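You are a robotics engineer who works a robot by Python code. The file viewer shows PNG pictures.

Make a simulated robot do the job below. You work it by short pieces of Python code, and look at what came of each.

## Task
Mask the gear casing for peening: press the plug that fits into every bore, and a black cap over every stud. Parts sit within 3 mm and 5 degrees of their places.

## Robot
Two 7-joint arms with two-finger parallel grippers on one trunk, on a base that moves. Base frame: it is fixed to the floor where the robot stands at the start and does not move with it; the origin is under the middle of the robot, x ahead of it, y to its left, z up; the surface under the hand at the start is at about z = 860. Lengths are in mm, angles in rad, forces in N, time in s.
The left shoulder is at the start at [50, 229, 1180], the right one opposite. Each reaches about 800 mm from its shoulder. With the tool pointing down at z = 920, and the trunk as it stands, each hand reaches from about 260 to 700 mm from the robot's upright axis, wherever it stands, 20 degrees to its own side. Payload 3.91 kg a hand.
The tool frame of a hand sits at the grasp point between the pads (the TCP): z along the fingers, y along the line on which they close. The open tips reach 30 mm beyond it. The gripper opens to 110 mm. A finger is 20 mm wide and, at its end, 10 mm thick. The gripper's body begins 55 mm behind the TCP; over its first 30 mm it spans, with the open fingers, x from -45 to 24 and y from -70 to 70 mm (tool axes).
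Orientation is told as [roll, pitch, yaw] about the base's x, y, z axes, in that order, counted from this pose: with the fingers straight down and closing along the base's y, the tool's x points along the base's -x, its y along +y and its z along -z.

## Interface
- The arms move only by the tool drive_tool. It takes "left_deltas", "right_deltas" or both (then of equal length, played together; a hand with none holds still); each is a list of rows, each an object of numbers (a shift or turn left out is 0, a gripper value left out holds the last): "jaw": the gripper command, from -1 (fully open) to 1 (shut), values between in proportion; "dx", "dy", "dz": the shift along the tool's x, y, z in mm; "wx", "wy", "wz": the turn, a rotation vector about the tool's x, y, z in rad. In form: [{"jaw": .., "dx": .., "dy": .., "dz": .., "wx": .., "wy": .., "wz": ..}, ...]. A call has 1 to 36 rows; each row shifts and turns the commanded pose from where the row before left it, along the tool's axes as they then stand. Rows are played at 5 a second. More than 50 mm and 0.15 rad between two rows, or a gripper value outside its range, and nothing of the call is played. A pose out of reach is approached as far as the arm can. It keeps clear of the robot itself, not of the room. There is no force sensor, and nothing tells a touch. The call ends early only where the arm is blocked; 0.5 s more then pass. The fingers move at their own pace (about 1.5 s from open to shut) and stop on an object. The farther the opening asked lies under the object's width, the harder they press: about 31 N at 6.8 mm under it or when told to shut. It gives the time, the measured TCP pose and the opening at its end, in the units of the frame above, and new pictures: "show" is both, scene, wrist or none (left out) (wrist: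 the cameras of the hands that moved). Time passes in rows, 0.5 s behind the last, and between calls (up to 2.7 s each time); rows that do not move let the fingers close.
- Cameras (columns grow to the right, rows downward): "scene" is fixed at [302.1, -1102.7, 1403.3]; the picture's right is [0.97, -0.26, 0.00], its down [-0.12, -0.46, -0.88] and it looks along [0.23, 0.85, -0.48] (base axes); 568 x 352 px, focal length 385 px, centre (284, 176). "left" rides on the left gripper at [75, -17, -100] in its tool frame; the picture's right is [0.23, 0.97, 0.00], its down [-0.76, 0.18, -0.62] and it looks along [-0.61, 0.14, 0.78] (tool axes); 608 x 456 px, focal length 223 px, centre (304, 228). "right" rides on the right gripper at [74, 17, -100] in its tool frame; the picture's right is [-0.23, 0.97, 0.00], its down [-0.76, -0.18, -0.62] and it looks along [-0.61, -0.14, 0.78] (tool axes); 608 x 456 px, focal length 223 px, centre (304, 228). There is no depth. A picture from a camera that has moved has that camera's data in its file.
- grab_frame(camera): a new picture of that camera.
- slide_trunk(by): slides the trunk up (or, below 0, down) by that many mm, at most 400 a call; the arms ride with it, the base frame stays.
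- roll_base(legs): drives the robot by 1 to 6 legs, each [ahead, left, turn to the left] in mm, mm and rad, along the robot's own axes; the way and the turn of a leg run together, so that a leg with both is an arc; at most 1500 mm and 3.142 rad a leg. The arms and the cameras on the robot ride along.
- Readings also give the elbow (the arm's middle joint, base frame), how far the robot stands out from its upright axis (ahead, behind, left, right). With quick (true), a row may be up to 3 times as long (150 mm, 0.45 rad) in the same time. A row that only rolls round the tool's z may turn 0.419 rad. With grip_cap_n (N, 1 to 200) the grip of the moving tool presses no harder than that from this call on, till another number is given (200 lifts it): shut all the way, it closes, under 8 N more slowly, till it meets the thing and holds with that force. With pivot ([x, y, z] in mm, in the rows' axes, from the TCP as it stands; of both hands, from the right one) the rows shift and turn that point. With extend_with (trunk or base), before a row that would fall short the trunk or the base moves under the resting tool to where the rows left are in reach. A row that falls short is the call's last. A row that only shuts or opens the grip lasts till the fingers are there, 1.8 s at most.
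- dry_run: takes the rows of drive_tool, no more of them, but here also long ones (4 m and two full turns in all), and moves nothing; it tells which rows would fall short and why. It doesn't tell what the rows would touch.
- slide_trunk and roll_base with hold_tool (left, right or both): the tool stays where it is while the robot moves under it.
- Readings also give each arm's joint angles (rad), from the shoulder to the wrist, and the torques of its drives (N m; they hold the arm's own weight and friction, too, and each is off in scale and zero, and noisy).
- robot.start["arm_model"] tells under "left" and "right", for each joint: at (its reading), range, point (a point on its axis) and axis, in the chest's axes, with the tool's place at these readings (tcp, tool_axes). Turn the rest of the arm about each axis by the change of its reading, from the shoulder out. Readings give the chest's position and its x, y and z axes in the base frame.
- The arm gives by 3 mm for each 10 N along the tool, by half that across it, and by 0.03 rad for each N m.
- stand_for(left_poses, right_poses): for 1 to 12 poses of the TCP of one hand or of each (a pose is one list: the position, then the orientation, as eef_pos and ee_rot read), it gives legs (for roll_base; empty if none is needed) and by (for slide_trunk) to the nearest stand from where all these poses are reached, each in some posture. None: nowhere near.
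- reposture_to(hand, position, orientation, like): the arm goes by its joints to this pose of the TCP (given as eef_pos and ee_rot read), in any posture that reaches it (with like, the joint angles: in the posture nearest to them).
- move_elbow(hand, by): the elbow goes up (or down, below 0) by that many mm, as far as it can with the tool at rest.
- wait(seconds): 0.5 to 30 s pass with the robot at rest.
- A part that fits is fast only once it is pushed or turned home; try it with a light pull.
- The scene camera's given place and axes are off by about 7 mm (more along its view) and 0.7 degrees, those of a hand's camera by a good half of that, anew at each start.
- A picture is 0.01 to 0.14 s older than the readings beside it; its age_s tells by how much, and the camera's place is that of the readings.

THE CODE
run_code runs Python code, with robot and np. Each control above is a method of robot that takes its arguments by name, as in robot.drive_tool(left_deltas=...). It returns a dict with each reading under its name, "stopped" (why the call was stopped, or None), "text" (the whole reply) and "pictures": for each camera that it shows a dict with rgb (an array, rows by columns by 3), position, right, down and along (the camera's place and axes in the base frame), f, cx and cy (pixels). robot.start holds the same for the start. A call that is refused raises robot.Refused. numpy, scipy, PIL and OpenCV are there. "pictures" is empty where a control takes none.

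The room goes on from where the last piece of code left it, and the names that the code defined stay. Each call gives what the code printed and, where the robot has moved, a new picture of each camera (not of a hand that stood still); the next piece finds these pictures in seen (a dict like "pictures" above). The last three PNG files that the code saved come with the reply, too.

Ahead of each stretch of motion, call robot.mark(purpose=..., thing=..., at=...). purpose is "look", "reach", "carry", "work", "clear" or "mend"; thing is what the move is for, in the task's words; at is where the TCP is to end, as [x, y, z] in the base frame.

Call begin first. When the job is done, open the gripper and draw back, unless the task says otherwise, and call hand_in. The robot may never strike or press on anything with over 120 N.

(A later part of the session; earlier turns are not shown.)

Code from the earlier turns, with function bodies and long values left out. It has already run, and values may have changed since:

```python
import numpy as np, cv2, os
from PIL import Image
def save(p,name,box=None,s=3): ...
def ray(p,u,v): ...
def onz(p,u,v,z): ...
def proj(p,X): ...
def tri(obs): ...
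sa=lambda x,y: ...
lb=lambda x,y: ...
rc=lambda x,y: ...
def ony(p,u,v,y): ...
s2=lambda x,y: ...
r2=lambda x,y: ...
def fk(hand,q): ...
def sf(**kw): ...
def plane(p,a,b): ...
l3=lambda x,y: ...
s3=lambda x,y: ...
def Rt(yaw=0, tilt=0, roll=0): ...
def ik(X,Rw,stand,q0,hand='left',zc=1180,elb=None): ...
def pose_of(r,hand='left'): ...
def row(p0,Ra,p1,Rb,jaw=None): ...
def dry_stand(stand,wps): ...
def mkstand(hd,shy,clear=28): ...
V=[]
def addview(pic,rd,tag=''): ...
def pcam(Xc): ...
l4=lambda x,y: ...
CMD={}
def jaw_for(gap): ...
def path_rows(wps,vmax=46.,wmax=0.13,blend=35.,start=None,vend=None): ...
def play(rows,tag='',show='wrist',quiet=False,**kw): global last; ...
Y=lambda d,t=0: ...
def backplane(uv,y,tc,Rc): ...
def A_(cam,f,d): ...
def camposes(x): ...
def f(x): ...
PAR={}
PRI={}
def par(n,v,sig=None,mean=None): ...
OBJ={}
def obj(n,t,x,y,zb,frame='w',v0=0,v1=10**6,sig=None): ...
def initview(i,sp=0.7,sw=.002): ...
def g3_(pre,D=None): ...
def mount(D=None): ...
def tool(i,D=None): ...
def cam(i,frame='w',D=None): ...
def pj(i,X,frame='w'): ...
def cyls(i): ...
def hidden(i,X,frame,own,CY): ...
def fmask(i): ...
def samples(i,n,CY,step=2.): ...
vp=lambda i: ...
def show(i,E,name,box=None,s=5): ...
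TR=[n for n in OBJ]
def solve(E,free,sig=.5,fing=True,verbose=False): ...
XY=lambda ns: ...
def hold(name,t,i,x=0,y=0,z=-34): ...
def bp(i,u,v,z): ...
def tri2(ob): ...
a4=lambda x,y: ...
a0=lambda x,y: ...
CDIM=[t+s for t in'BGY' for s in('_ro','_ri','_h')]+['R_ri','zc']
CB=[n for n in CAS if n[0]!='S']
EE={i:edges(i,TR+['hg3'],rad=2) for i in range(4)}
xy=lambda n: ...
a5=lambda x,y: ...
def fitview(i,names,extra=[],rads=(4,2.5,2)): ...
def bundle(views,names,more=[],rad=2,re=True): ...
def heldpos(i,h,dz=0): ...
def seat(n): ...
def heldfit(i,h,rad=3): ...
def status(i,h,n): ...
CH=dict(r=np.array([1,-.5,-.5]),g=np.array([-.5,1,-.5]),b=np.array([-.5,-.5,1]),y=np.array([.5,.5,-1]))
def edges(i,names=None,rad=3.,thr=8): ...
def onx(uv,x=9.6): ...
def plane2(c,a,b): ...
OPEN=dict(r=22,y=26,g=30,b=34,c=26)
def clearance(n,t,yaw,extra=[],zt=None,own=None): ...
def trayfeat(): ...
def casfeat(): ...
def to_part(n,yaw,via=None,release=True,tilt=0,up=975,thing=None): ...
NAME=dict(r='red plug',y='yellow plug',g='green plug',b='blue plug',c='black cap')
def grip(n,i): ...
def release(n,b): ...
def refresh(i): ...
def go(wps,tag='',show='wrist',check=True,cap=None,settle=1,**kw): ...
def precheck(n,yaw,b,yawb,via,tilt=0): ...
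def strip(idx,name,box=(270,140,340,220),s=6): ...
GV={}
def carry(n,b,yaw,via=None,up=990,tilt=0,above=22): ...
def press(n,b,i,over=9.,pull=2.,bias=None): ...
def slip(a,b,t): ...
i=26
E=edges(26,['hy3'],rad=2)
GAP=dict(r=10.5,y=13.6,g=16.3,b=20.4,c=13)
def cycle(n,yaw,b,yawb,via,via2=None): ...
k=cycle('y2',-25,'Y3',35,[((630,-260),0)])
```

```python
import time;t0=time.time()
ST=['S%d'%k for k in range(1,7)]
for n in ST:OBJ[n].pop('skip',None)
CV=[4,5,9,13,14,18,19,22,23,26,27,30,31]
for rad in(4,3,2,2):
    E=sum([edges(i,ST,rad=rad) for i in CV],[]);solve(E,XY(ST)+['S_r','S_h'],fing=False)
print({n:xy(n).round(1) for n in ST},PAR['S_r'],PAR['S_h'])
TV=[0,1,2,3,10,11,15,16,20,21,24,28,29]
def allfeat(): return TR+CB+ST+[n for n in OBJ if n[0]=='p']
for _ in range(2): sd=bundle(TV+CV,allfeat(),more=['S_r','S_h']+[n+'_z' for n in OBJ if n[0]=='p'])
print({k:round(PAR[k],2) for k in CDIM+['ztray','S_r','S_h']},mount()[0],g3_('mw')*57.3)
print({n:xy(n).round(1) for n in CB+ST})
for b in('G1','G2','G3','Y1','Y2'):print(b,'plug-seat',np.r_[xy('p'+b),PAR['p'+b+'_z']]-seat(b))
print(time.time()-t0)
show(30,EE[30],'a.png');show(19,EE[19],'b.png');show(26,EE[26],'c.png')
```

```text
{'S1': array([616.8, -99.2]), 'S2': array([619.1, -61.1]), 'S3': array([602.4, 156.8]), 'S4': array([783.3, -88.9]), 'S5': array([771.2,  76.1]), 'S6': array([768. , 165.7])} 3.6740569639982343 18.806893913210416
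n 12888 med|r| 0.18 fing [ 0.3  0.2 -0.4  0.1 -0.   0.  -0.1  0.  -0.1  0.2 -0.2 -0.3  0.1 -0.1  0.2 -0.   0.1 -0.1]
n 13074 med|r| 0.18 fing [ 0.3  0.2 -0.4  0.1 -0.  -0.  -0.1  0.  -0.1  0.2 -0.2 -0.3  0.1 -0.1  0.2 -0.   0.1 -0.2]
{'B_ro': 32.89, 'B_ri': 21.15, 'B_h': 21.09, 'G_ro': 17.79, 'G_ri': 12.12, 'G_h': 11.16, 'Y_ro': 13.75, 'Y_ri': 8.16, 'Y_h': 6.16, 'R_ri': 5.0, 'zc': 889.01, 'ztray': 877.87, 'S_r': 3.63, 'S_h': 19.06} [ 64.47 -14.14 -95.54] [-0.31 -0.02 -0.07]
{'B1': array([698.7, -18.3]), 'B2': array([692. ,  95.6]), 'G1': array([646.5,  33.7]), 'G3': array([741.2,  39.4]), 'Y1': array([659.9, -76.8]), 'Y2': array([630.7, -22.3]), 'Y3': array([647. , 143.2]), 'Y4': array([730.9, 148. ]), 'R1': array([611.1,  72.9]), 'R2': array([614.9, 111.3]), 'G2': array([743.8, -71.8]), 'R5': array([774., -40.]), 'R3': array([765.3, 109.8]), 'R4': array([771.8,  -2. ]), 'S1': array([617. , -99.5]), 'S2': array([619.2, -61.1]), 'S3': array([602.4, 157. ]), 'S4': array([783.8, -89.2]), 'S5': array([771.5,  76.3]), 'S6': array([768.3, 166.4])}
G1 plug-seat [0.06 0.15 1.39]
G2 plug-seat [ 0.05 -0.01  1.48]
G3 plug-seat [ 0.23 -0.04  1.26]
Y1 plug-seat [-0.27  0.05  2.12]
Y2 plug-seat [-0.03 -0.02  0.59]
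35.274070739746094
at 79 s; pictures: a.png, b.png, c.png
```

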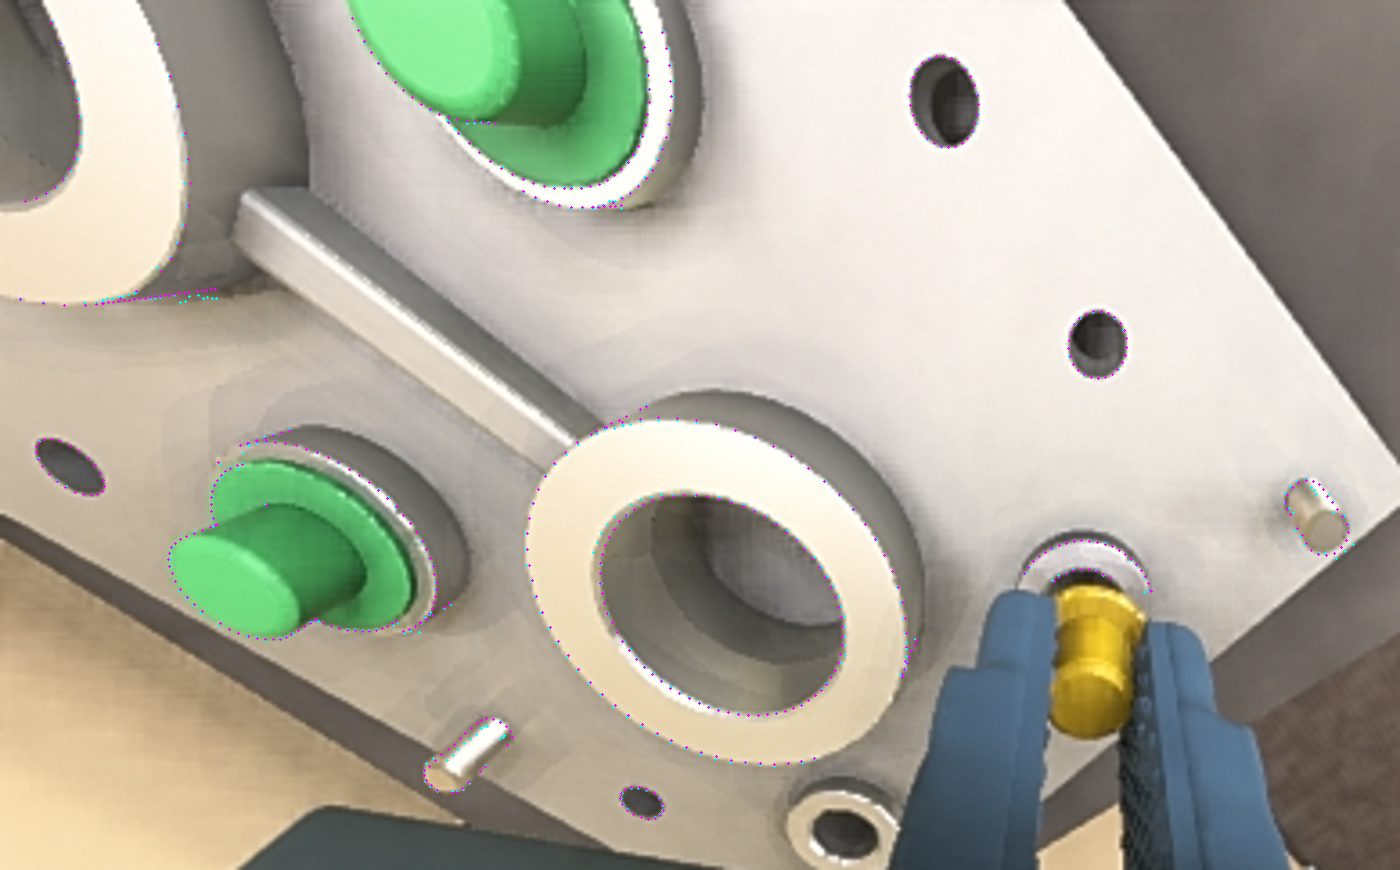

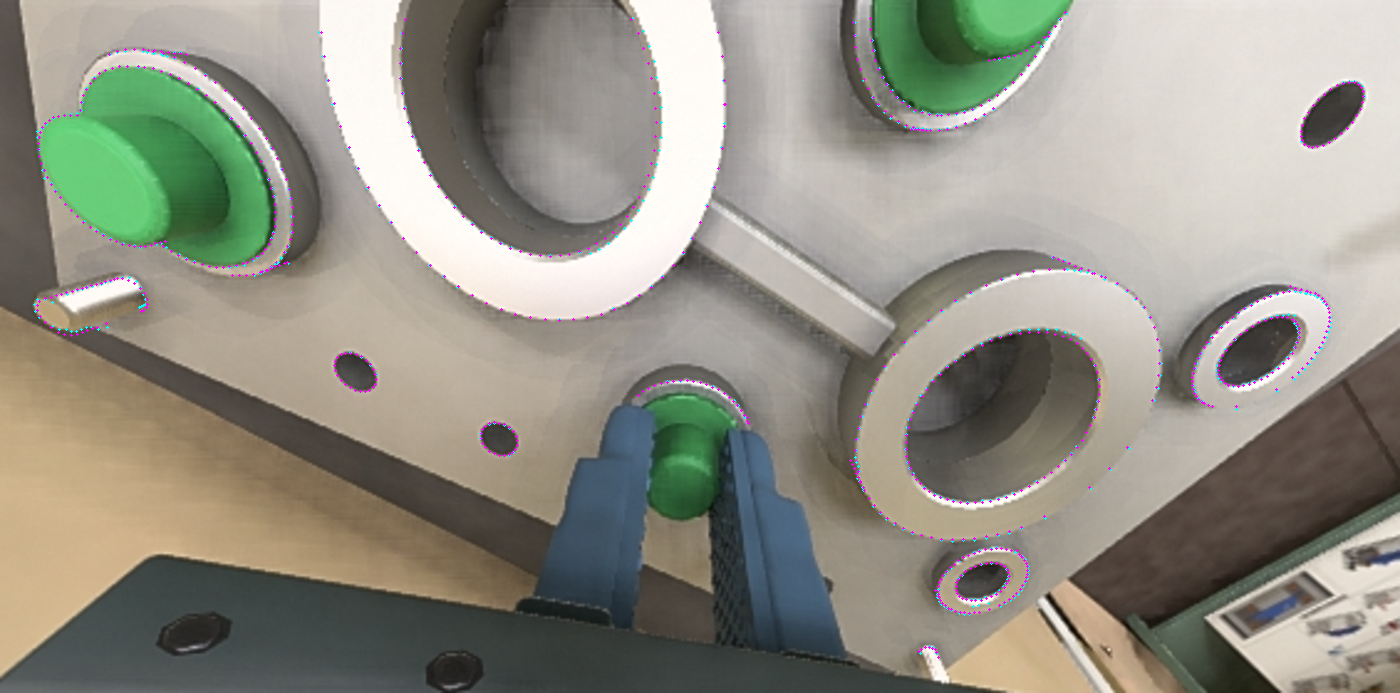

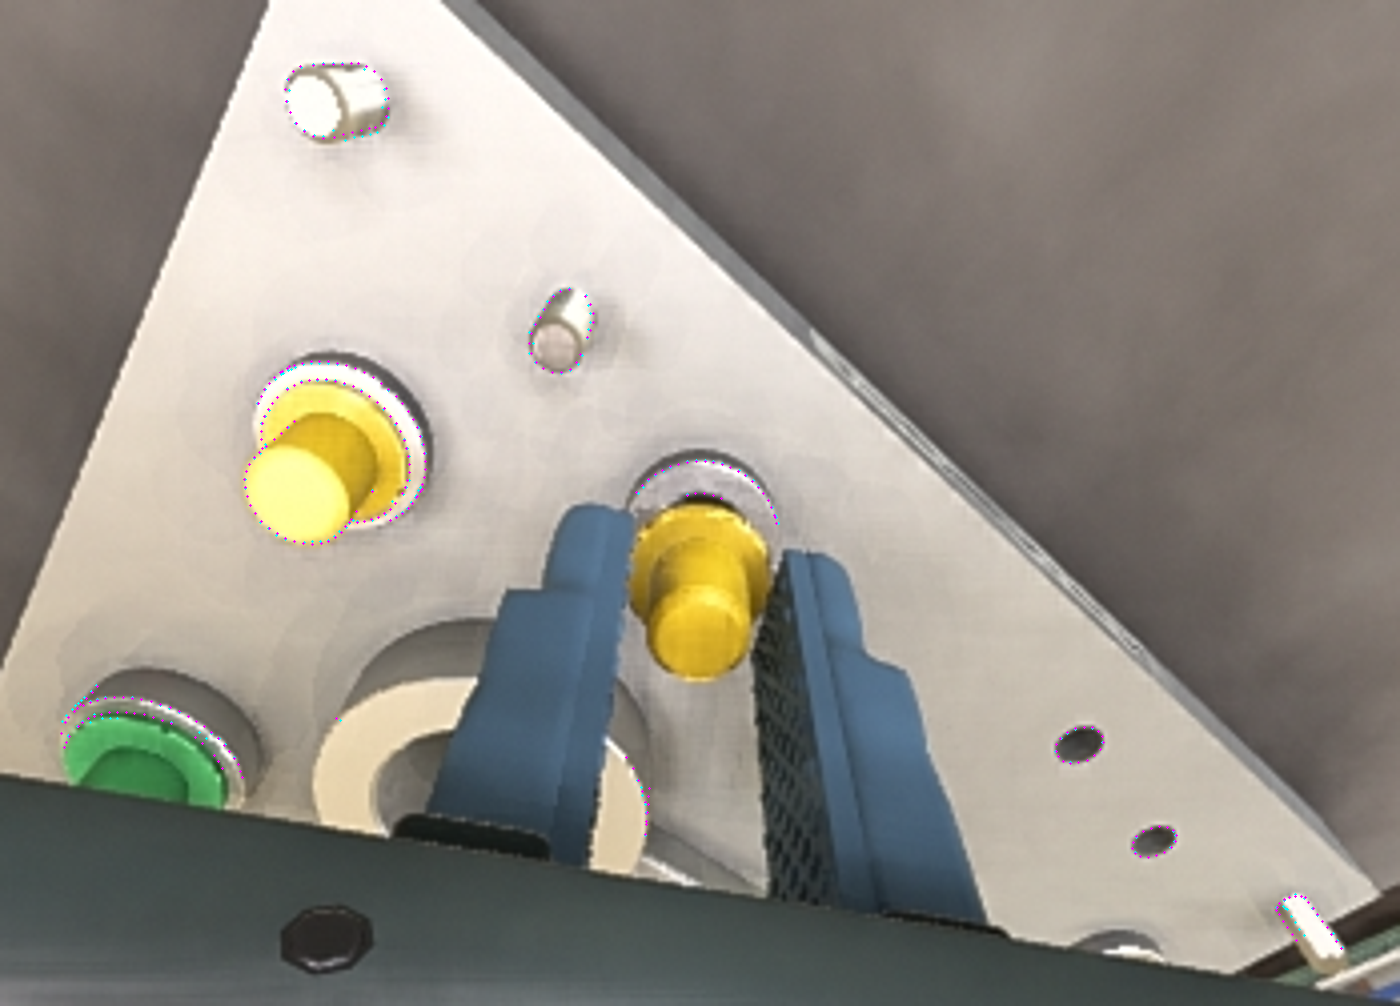

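```python
def casfeat(): return CB+ST+[n for n in OBJ if n[0]=='p']
release('y2','Y3')
i=to_part('r5',-30,via=[((610,-280),-2)]);k=grip('r5',i)
assert abs(V[k]['gap']-GAP['r'])<1.6
i=carry('r5','R1',40,via=[((610,-290),0)],above=20)
show(i,EE[i],'a.png');strip([k-1,k,i],'b.png');show(k,[e for e in EE[k] if e['n']=='hr5'],'c.png',(270,140,340,220),12)
```

```text
[hover r5] view 32 t=84.4 n=22 stopped=None cmd [ 457.3 -576.5  943.9] meas-cmd [-0.5  0.8  1.3] drot(mrad) [0. 1. 3.] gap 22.0 q [1.607, 0.976, -1.766, 1.885, -1.6, 1.405, -1.719] chestz 1180.8
  part moved [-0.01 -0.03] n 44 correction [ -0.39   0.48 -30.3 ]
[grip r5] view 33 t=86.0 n=5 stopped=None cmd [ 456.9 -576.1  913.6] meas-cmd [-1.1  1.   0.9] drot(mrad) [0. 1. 3.] gap 10.4 q [1.56, 0.958, -1.812, 1.868, -1.649, 1.333, -1.71] chestz 1183.9
  held [1.04, 0.19, np.float64(-35.91)] n 9 tool-target [-1.38  0.11 -0.09]
[hover R1] view 34 t=90.6 n=21 stopped=None cmd [610.3  72.3 944.9] meas-cmd [-1.4  0.   0.3] drot(mrad) [ 1.  1. -0.] gap 10.4 q [1.745, 2.449, -1.665, 1.381, -1.705, 1.562, -2.473] chestz 1181.0
  slip px (0, 0) edges 534 med 0.29 view corr [-0.98 -0.47  0.26] [ 2.39 -2.54 -0.38] to go [  2.65   0.32 -19.95]
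at 91 s; pictures: scene, left, a.png, b.png, c.png
```

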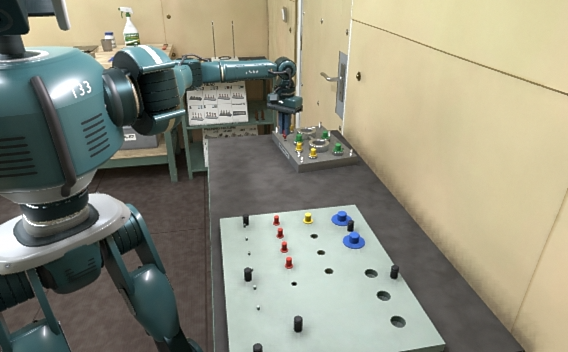

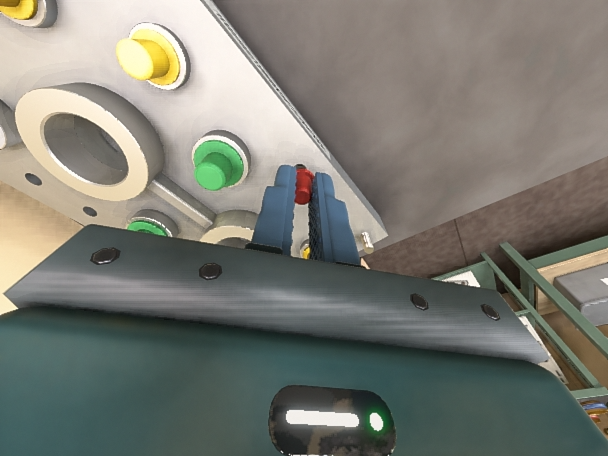

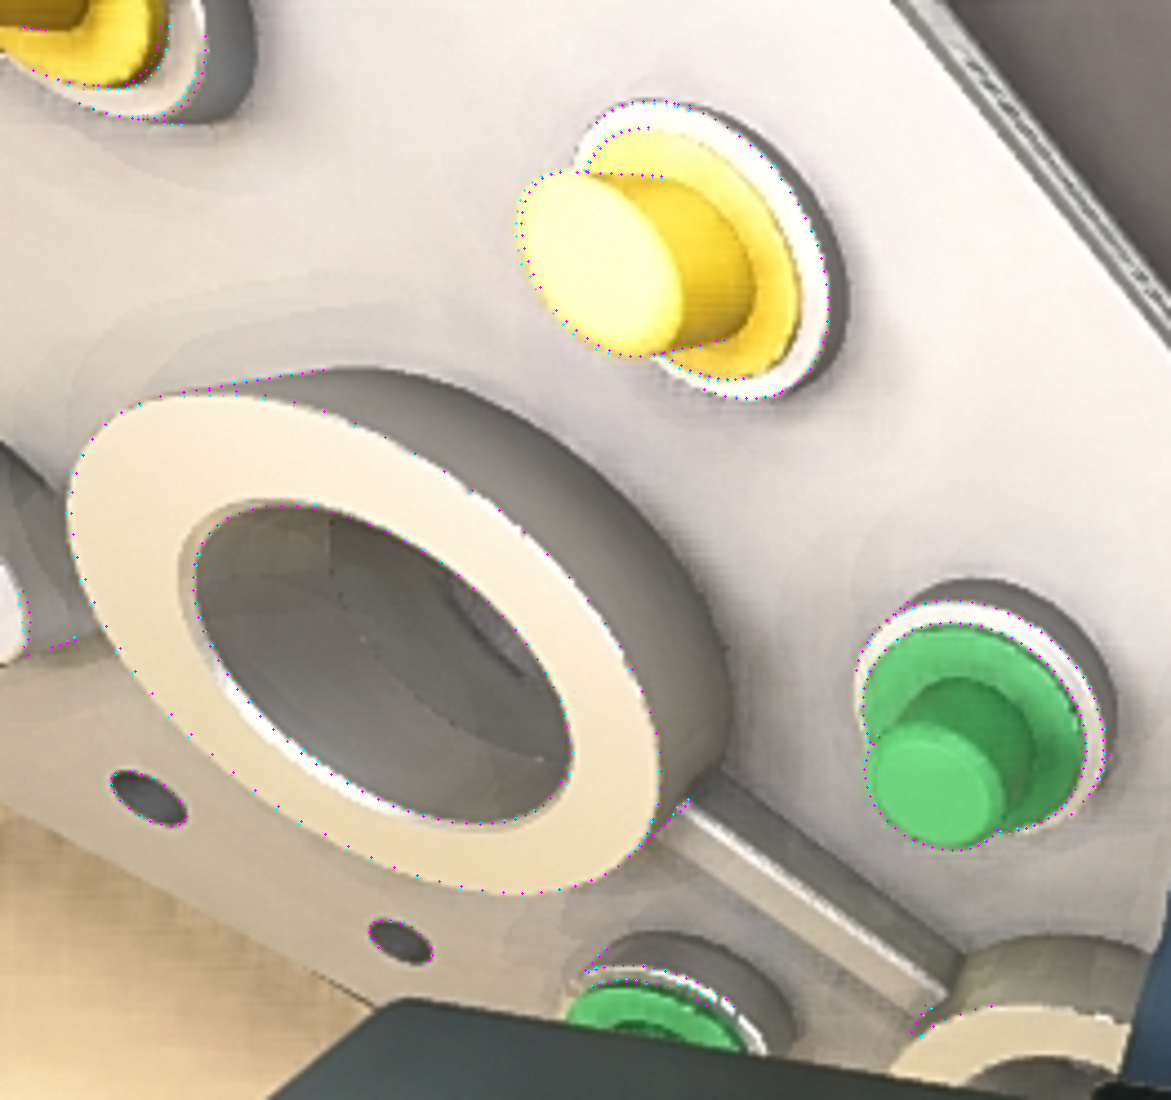

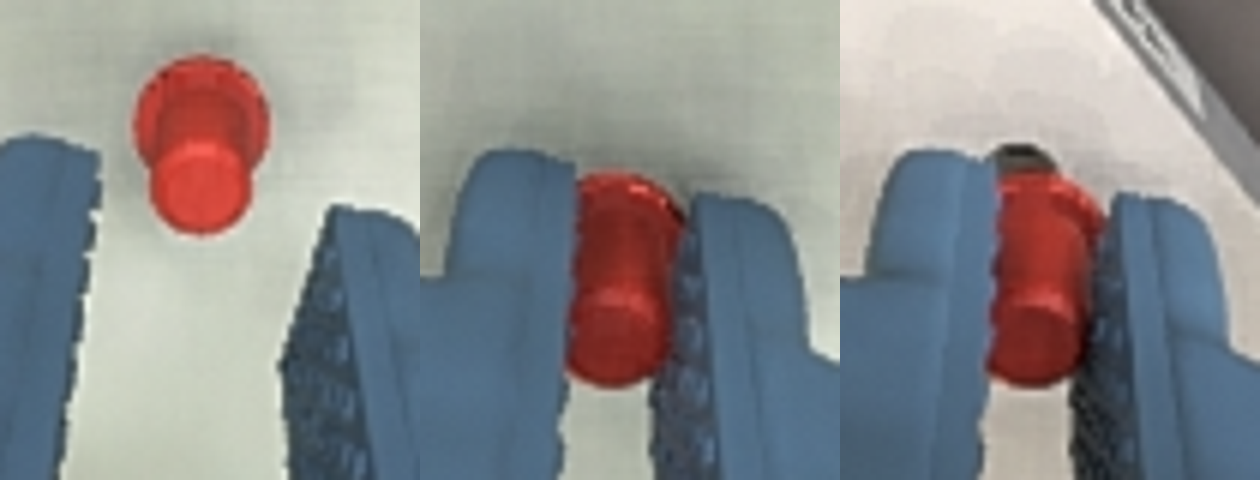

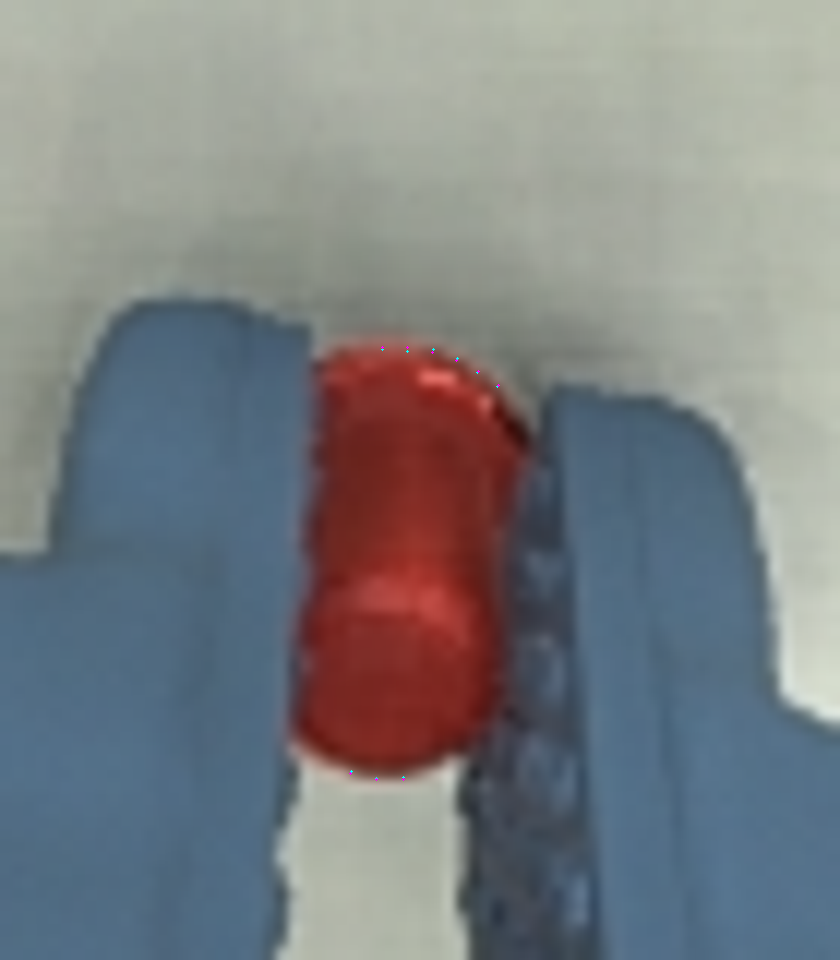

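```python
def overlay(i,items,name,box=(280,145,330,200),s=18):
    im=Image.fromarray(V[i]['rgb']).crop(box);im=np.array(im.resize((im.width*s,im.height*s),Image.BICUBIC));ph=np.linspace(0,2*np.pi,40)
    for c,r_,col in items:
        u=pj(i,np.c_[c[0]+r_*np.cos(ph),c[1]+r_*np.sin(ph),c[2]+0*ph])
        for q in u:cv2.circle(im,tuple(((q-box[:2])*s).astype(int).tolist()),2,col,-1)
    Image.fromarray(im).save(name)
def refit(i,views=[]):
    ps=[n for n in OBJ if n[0]=='p']
    for _ in range(2):
        for v_ in views+[i]:EE[v_]=edges(v_,casfeat(),rad=2)
        E=sum([EE[v_] for v_ in views+[i]],[]);ns=[n for n in ps if sum(e['n']==n for e in E)>25]
        for n in ns: PRI[n+'_x']=(PAR[n[1:]+'_x'],.15);PRI[n+'_y']=(PAR[n[1:]+'_y'],.15);PRI[n+'_z']=(seat(n[1:])[2]+1.2,1.)
        solve(E,XY(ns)+[n+'_z' for n in ns]+sum([vp(v_) for v_ in views+[i]],[]),fing=False)
    print('  med',np.median([abs(e['r']) for e in EE[i]]).round(2),{n:round(PAR[n+'_z']-seat(n[1:])[2],1) for n in ns})
refit(i,[26,27,30,31])
print(seat('R1')-heldpos(i,'hr5'),g3_(f'v{i}t'),g3_(f'v{i}w')*1000)
overlay(i,[(seat('R1'),5,(0,255,255)),(heldpos(i,'hr5'),8.3,(255,255,0))],'a.png')
```

```text
med 0.22 {'pG1': np.float64(1.2), 'pG3': np.float64(1.3), 'pY1': np.float64(1.3), 'pY2': np.float64(1.7)}
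[  2.6    0.41 -19.82] [-0.9  -0.52  0.13] [ 1.18 -2.02  0.51]
at 91 s; pictures: a.png
```

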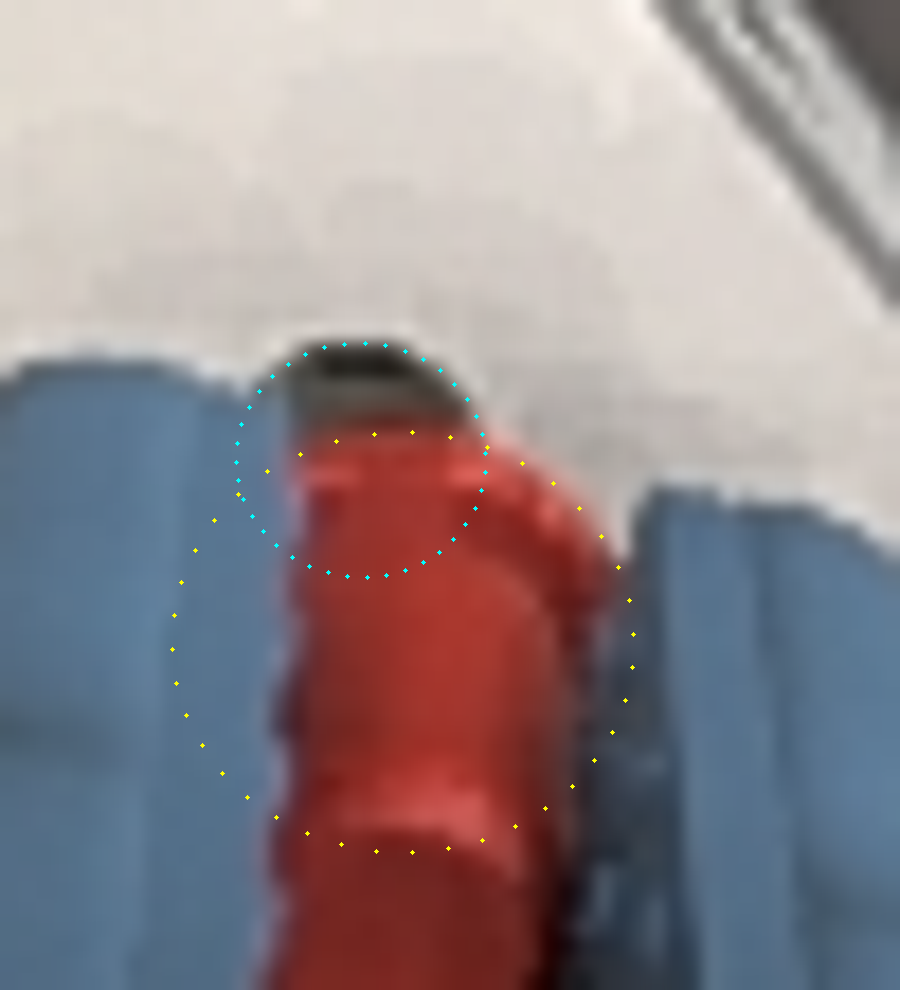

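```python
def enter(n,b,i,stop=3.):
    h='h'+n;d=seat(b)-heldpos(i,h);p0=CMD['p'].copy();off=tool(i)[0]-p0
    k=go([(p0+[d[0],d[1],-3],None),(p0+d+[0,0,stop],None)],'enter '+b,vmax=12,blend=2,settle=0)
    fitview(k,casfeat());print('  to go',(seat(b)-heldpos(k,h)).round(2),'give',(tool(k)[0]-CMD['p']-off).round(2),'slip',slip(GV[n],k,n[0]));return k
j=enter('r5','R1',i)
strip([GV['r5'],i,j],'a.png')
```

```text
[enter R1] view 35 t=91.7 n=4 stopped=None cmd [612.9  72.7 928.1] meas-cmd [-4.1 -1.4 -0.9] drot(mrad) [ 1.  2. -2.] gap 10.4 q [1.766, 2.435, -1.716, 1.353, -1.712, 1.525, -2.478] chestz 1181.0
  to go [-0.24  0.41 -2.58] give [ 0.38 -0.37 -0.42] slip (0, 0)
at 92 s; pictures: scene, left, a.png
```

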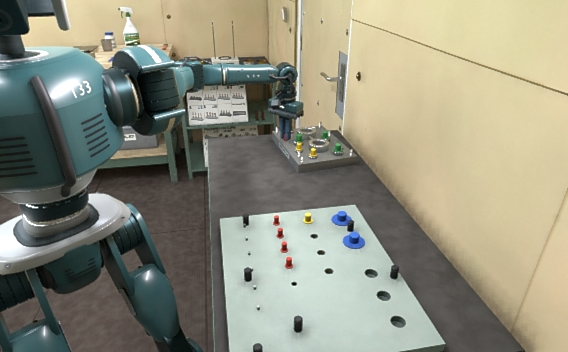

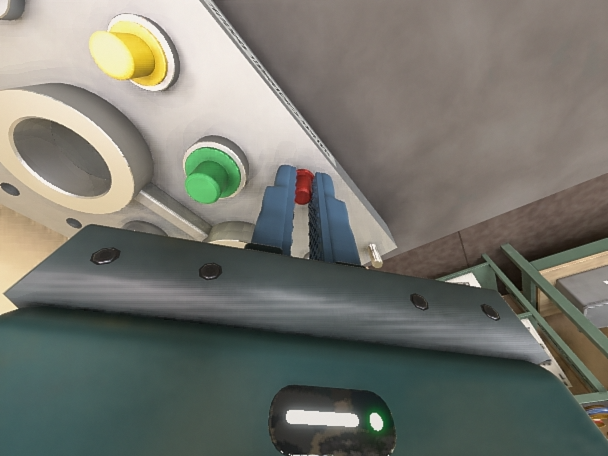

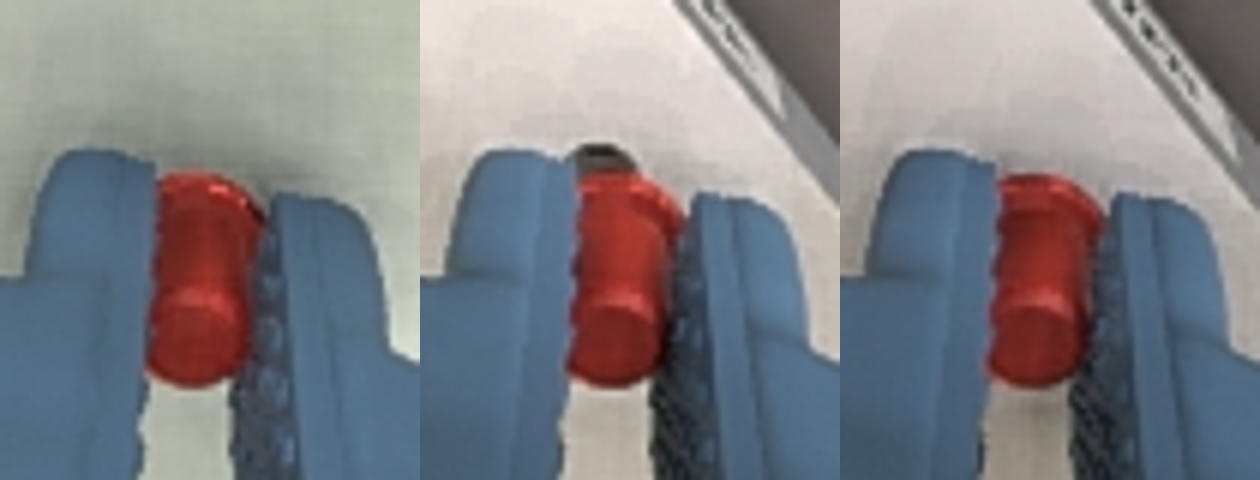

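```python
def press2(n,b,i,over=9.,pull=2.,zb=.3,off=None):
    t=n[0];h='h'+n;dz=heldpos(i,h)[2]-seat(b)[2]-zb;p0=CMD['p'].copy()
    if off is None: off=tool(i)[0]-p0
    dz-=(tool(i)[0]-p0-off)[2]
    robot.mark(purpose='work',thing=NAME[t],at=(p0+off-[0,0,dz]).round(1).tolist())
    rows=[];pp=p0
    for z in(dz+over*.4,dz+over,dz+over,dz+over*.4,dz-pull):
        w=p0-[0,0,z];rows.append(row(pp,CMD['R'],w,CMD['R']));pp=w
    k=play(rows,'press+pull '+b)
    fitview(k,casfeat());res=heldpos(k,h)-seat(b);st=tool(k)[0]-CMD['p']-off;sl=slip(GV[n],k,t)
    print('  part-seat',res.round(2),'pull stretch',st.round(2),'slip px',sl)
    V[k]['ok']=bool(res[2]<1.9 and st[2]<-1.2 and max(map(abs,sl))<=1)
    strip([GV[n],i,k],'a.png');return k
k=press2('r5','R1',j)
```

```text
[press+pull R1] view 36 t=92.9 n=5 stopped=None cmd [612.9  72.7 927.8] meas-cmd [-1.3 -1.4 -1.9] drot(mrad) [-1.  1. -2.] gap 10.4 q [1.761, 2.436, -1.723, 1.356, -1.707, 1.517, -2.477] chestz 1180.6
  part-seat [-0.14 -0.29  0.51] pull stretch [-0.41  0.15 -1.79] slip px (0, 0)
at 93 s; pictures: scene, a.png
```

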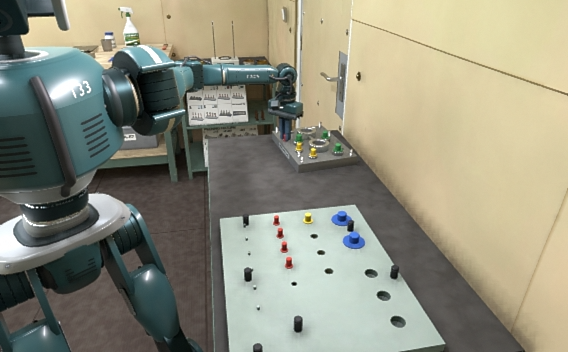

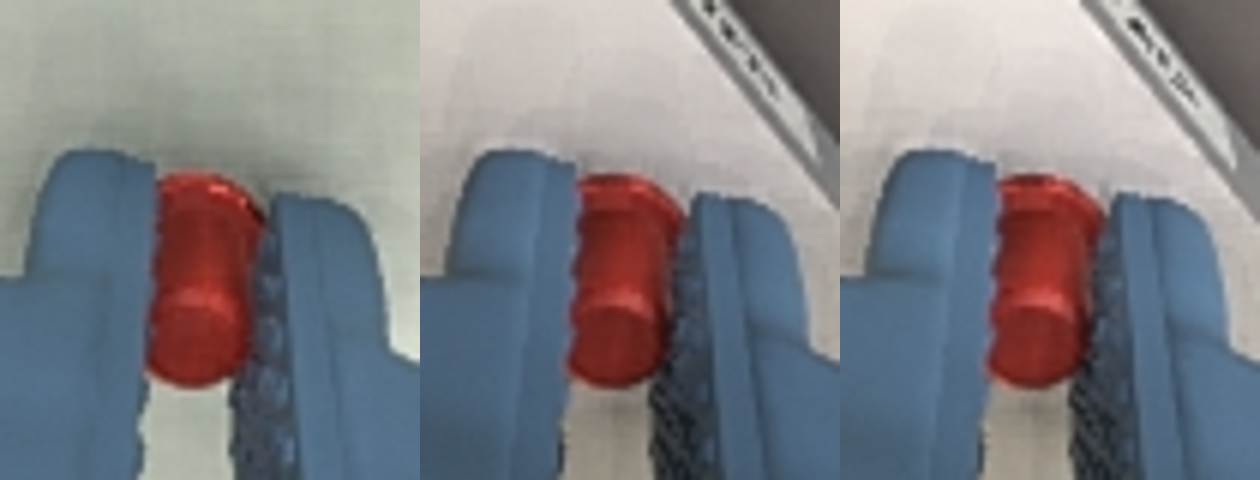

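```python
ZB=dict(R=.5,Y=1.2,G=1.2,B=1.2,S=.5)
def release(n,b):
    t=n[0];robot.mark(purpose='clear',thing=NAME[t],at=CMD['p'].round(1).tolist())
    play([dict(jaw=jaw_for(OPEN[t]))],'release '+b,show='none',quiet=True)
    OBJ['h'+n]['v1']=len(V)-1;par('p'+b+'_z',seat(b)[2]+ZB[b[0]]);obj('p'+b,t,*xy(b),'p'+b+'_z',v0=len(V))
def cycle(n,yaw,b,yawb,via,via2=None,up=990,upe=975):
    i=to_part(n,yaw,via=via,up=upe);k=grip(n,i)
    assert abs(V[k]['gap']-GAP[n[0]])<1.6,'gap'
    i=carry(n,b,yawb,via=via2 or via,above=20,up=up)
    assert max(map(abs,V[i]['slip']))<=1,'slip'
    refit(i);print('  to go',(seat(b)-heldpos(i,'h'+n)).round(2))
    overlay(i,[(seat(b),PAR[b[0]+'_ri'],(0,255,255)),(heldpos(i,'h'+n),PAR[n[0]+'_rf'],(255,0,255))],'b.png',(260,120,350,210),9)
    k=press(n,b,i,bias=np.array([0,0,ZB[b[0]]]));print('  OK' if V[k]['ok'] else '  CHECK');return k
release('r5','R1')
k=cycle('r4',-30,'R2',45,[((610,-270),3)])
```

```text
[hover r4] view 37 t=97.8 n=19 stopped=None cmd [ 460.6 -526.8  943.9] meas-cmd [-2.2 -1.7  1.3] drot(mrad) [-4. -2. -0.] gap 22.9 q [1.644, 1.131, -1.803, 2.046, -1.621, 1.408, -1.716] chestz 1177.8
  part moved [-0.03  0.11] n 45 correction [  1.77   1.73 -30.83]
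[grip r4] view 38 t=99.4 n=5 stopped=None cmd [ 462.3 -525.   913. ] meas-cmd [-0.6 -0.6  0.3] drot(mrad) [-4. -2. -0.] gap 10.6 q [1.578, 1.127, -1.829, 2.028, -1.682, 1.342, -1.717] chestz 1177.8
  held [0.21, -0.21, np.float64(-36.06)] n 8 tool-target [0.46 1.14 0.06]
[hover R2] view 39 t=103.8 n=21 stopped=None cmd [614.6 111.3 945.1] meas-cmd [-1.   1.9 -1.5] drot(mrad) [ 4.  1. -6.] gap 10.6 q [1.777, 2.405, -1.637, 1.19, -1.742, 1.581, -2.538] chestz 1180.1
  slip px (0, 0) edges 522 med 0.23 view corr [-0.67 -0.55  0.35] [-0.26  0.38  1.53] to go [  0.74  -1.28 -19.04]
  med 0.18 {'pG1': np.float64(1.5), 'pG3': np.float64(1.6), 'pR1': np.float64(0.8)}
  to go [  0.74  -1.23 -19.07]
[press+pull R2] view 40 t=105.9 n=9 stopped=None cmd [615.4 110.1 928.5] meas-cmd [-1.4 -0.3 -2.8] drot(mrad) [ 6. -1. -6.] gap 10.6 q [1.794, 2.409, -1.688, 1.194, -1.744, 1.538, -2.531] chestz 1179.7
  part-seat [-0.21 -0.49  1.03] pull stretch [-0.33 -0.58 -1.47] slip px (0, 0)
  OK
at 106 s; pictures: scene, left, b.png, a.png
```

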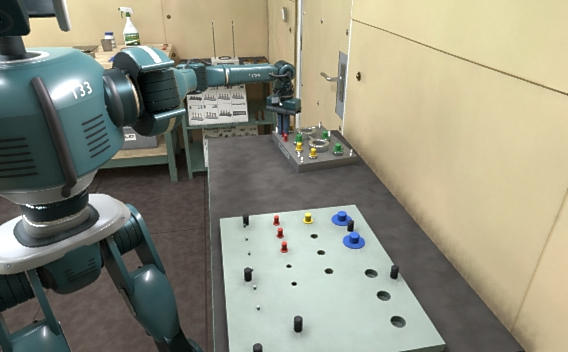

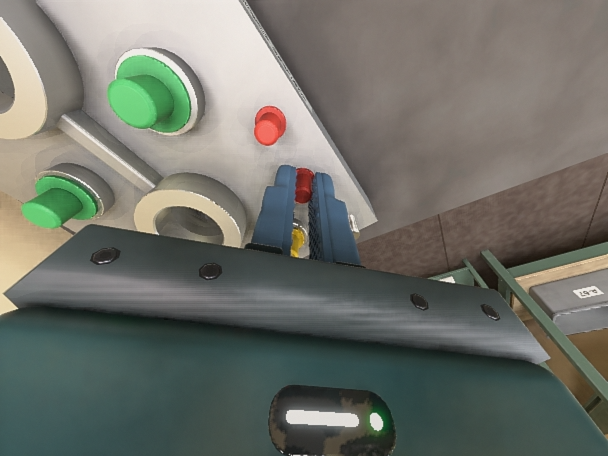

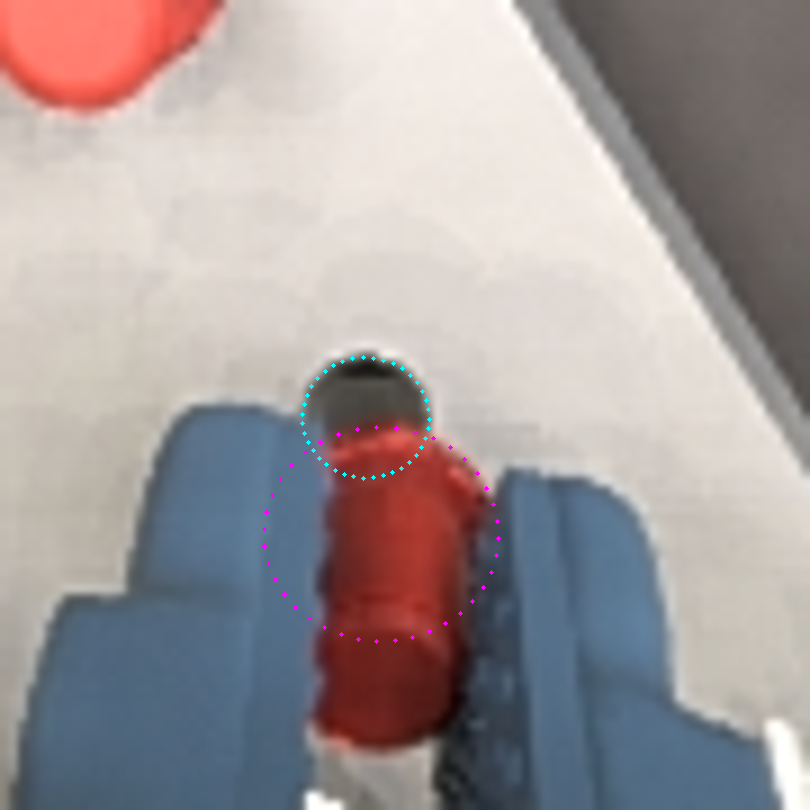

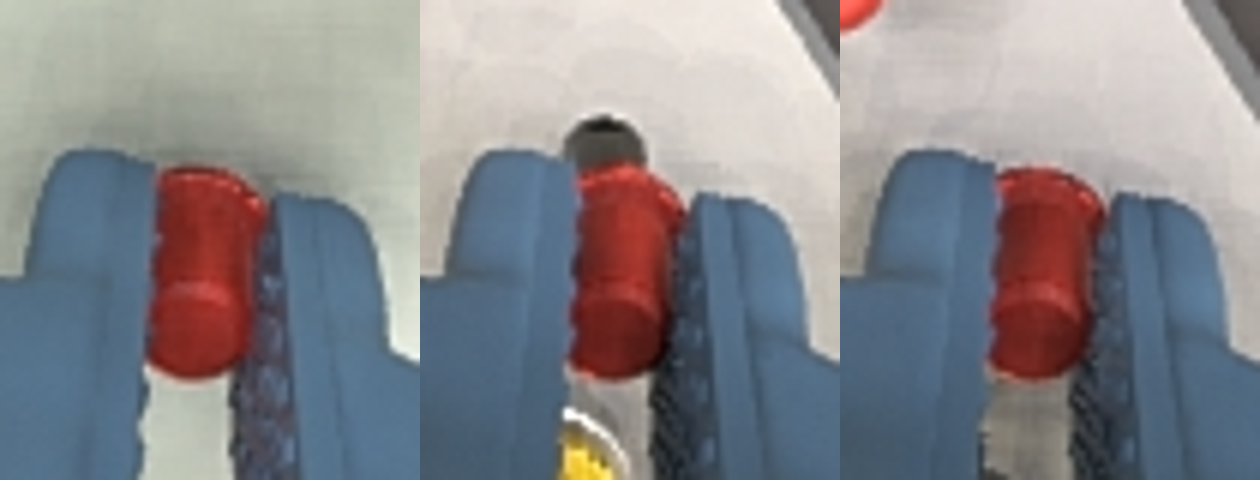

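```python
def release(n,b):
    t=n[0];robot.mark(purpose='clear',thing=NAME[t],at=CMD['p'].round(1).tolist());a=len(V)-1
    k=play([dict(jaw=jaw_for(OPEN[t]))],'release '+b,quiet=True)
    OBJ['h'+n]['v1']=a;par('p'+b+'_z',seat(b)[2]+ZB[b[0]]);obj('p'+b,t,*xy(b),'p'+b+'_z',v0=k)
    fs=[c for c in casfeat() if c not in('p'+b,b)];fitview(a,fs);fitview(k,fs);print('[release',b,'] view',k,'hand sprang by',(tool(k)[0]-tool(a)[0]).round(2));return k
press.__defaults__=(9.,2.6,None)
release('r4','R2')
k=cycle('b2',-55,'B1',20,[((660,-260),-10)])
```

```text
[release R2 ] view 41 hand sprang by [ 0.35 -0.16  2.5 ]
[hover b2] view 42 t=110.6 n=19 stopped=None cmd [ 618.4 -487.3  943.9] meas-cmd [-3.6  0.3  1.1] drot(mrad) [ 3.  3. -1.] gap 33.6 q [1.646, 1.278, -1.81, 1.642, -1.559, 1.405, -2.709] chestz 1181.6
  part moved [0.03 0.07] n 55 correction [  2.96   0.53 -30.54]
[grip b2] view 43 t=112.5 n=5 stopped=None cmd [ 621.4 -486.8  913.3] meas-cmd [-2.8 -0.7  0.7] drot(mrad) [ 0.  1. -0.] gap 20.4 q [1.58, 1.26, -1.826, 1.607, -1.576, 1.326, -2.721] chestz 1181.5
  held [-0.79, -0.08, np.float64(-35.92)] n 47 tool-target [ 0.9  -0.45 -0.08]
[hover B1] view 44 t=116.1 n=17 stopped=None cmd [699.4 -18.  966. ] meas-cmd [-1.5 -0.5  0.3] drot(mrad) [-3.  4. -5.] gap 20.4 q [1.784, 2.133, -1.665, 1.248, -1.7, 1.62, -2.646] chestz 1178.5
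  slip px (0, 0) edges 930 med 0.21 view corr [ 0.27 -0.06  0.54] [-1.44 -0.56  0.15] to go [  1.47   0.67 -20.88]
  med 0.18 {'pG1': np.float64(1.6), 'pG2': np.float64(1.4), 'pY1': np.float64(1.2), 'pY2': np.float64(2.3), 'pY3': np.float64(1.3), 'pR1': np.float64(0.5), 'pR2': np.float64(0.6)}
  to go [  1.47   0.74 -20.86]
[press+pull B1] view 45 t=118.2 n=9 stopped=None cmd [700.9 -17.3 949. ] meas-cmd [-1.4 -1.6 -1. ] drot(mrad) [-4.  2. -6.] gap 20.6 q [1.813, 2.133, -1.731, 1.232, -1.702, 1.573, -2.656] chestz 1178.7
  part-seat [-0.2  -0.13  1.85] pull stretch [-0.26 -0.12 -1.95] slip px (0, 0)
  OK
at 118 s; pictures: scene, left, b.png, a.png
```

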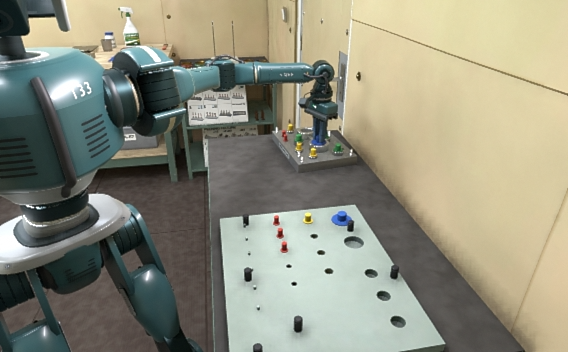

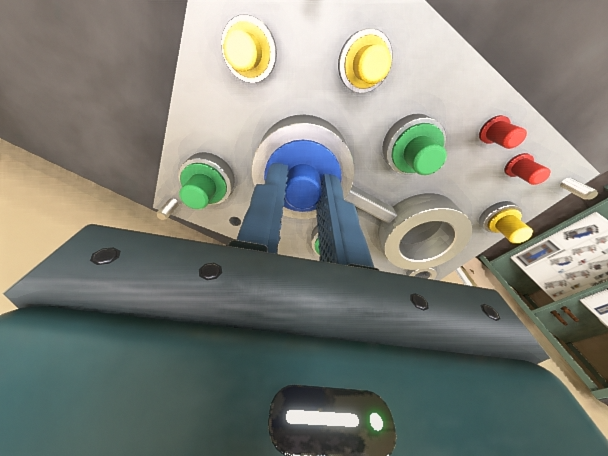

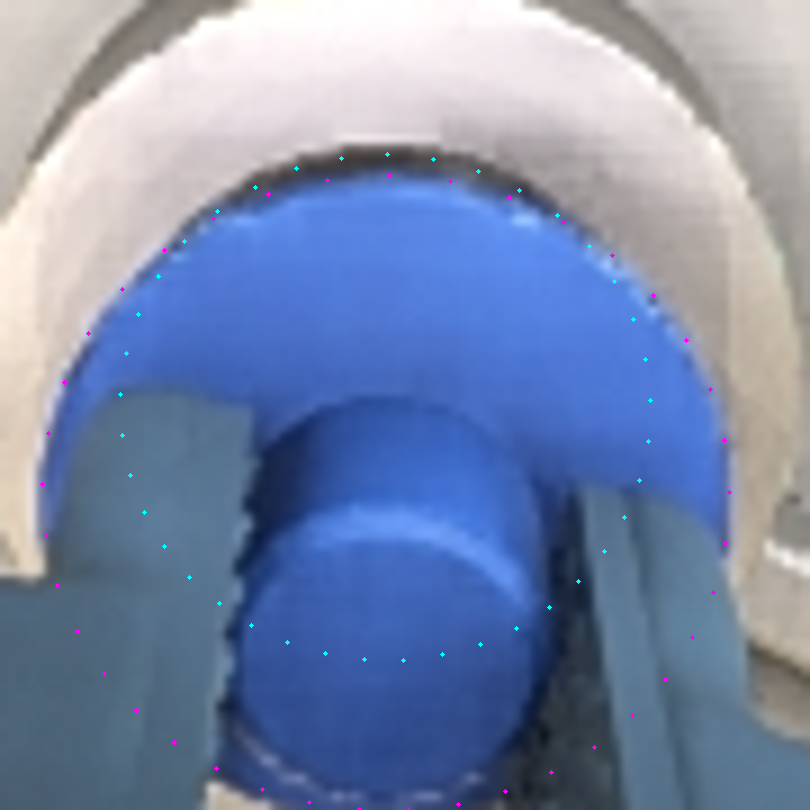

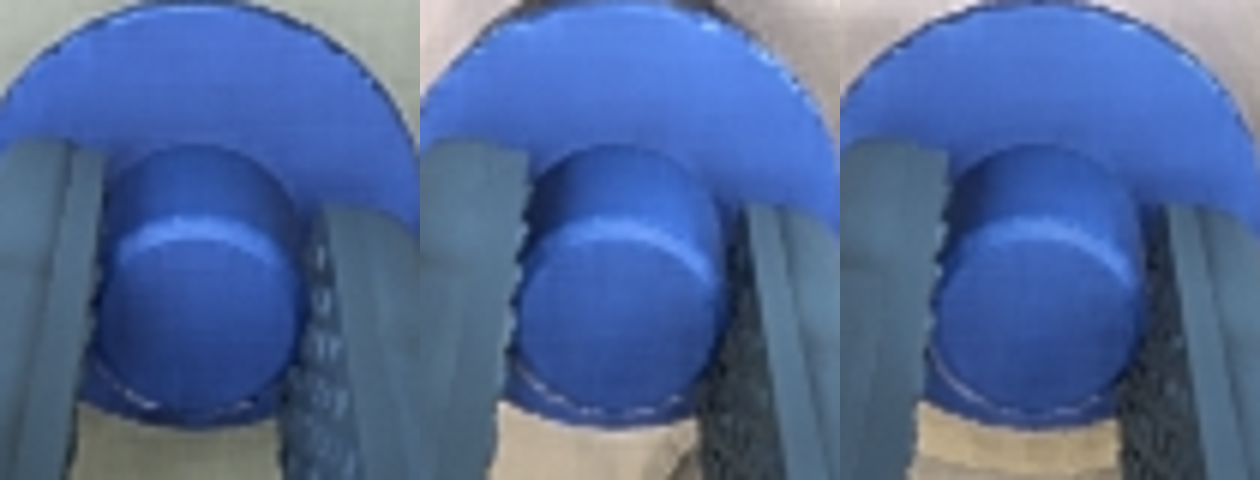

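```python
release('b2','B1')
ZB['B']=1.6
k=cycle('b1',-45,'B2',30,[((660,-200),-5)])
```

```text
[release B1 ] view 46 hand sprang by [0.34 0.97 0.76]
[hover b1] view 47 t=121.9 n=14 stopped=None cmd [ 624.1 -402.5  943.9] meas-cmd [-1.7  1.5 -0.8] drot(mrad) [-5.  4.  0.] gap 34.4 q [1.655, 1.545, -1.796, 1.791, -1.595, 1.429, -2.646] chestz 1178.4
  part moved [0.05 0.03] n 56 correction [  2.25  -0.74 -29.53]
[grip b1] view 48 t=123.7 n=5 stopped=None cmd [ 626.3 -403.3  914.3] meas-cmd [-1.9  0.9 -0.6] drot(mrad) [-4.  5.  0.] gap 20.3 q [1.593, 1.52, -1.829, 1.759, -1.609, 1.339, -2.649] chestz 1178.4
  held [0.22, 0.08, np.float64(-38.0)] n 46 tool-target [0.44 0.04 2.  ]
[hover B2] view 49 t=127.4 n=17 stopped=None cmd [691.8  95.5 968.1] meas-cmd [ 0.3  1.5 -0.2] drot(mrad) [-3.  7.  1.] gap 20.3 q [1.749, 2.107, -1.62, 0.827, -1.707, 1.592, -2.862] chestz 1181.8
  slip px (0, 0) edges 775 med 0.19 view corr [-0.29 -0.28 -0.02] [ 0.97 -2.08 -1.43] to go [  1.2   -0.39 -19.57]
  med 0.17 {'pG1': np.float64(1.0), 'pG2': np.float64(1.3), 'pG3': np.float64(1.5), 'pY3': np.float64(1.6), 'pR1': np.float64(1.1), 'pR2': np.float64(0.7), 'pB1': np.float64(1.7)}
  to go [  1.22  -0.41 -19.61]
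[press+pull B2] view 50 t=129.7 n=9 stopped=None cmd [693.1  95.1 952.7] meas-cmd [-0.9  1.5 -4.3] drot(mrad) [-2. -1.  1.] gap 20.3 q [1.778, 2.114, -1.667, 0.834, -1.703, 1.559, -2.855] chestz 1177.4
  part-seat [0.25 0.22 0.04] pull stretch [ 0.07  0.14 -4.17] slip px (0, 0)
  OK
at 130 s; pictures: scene, left, b.png, a.png
```

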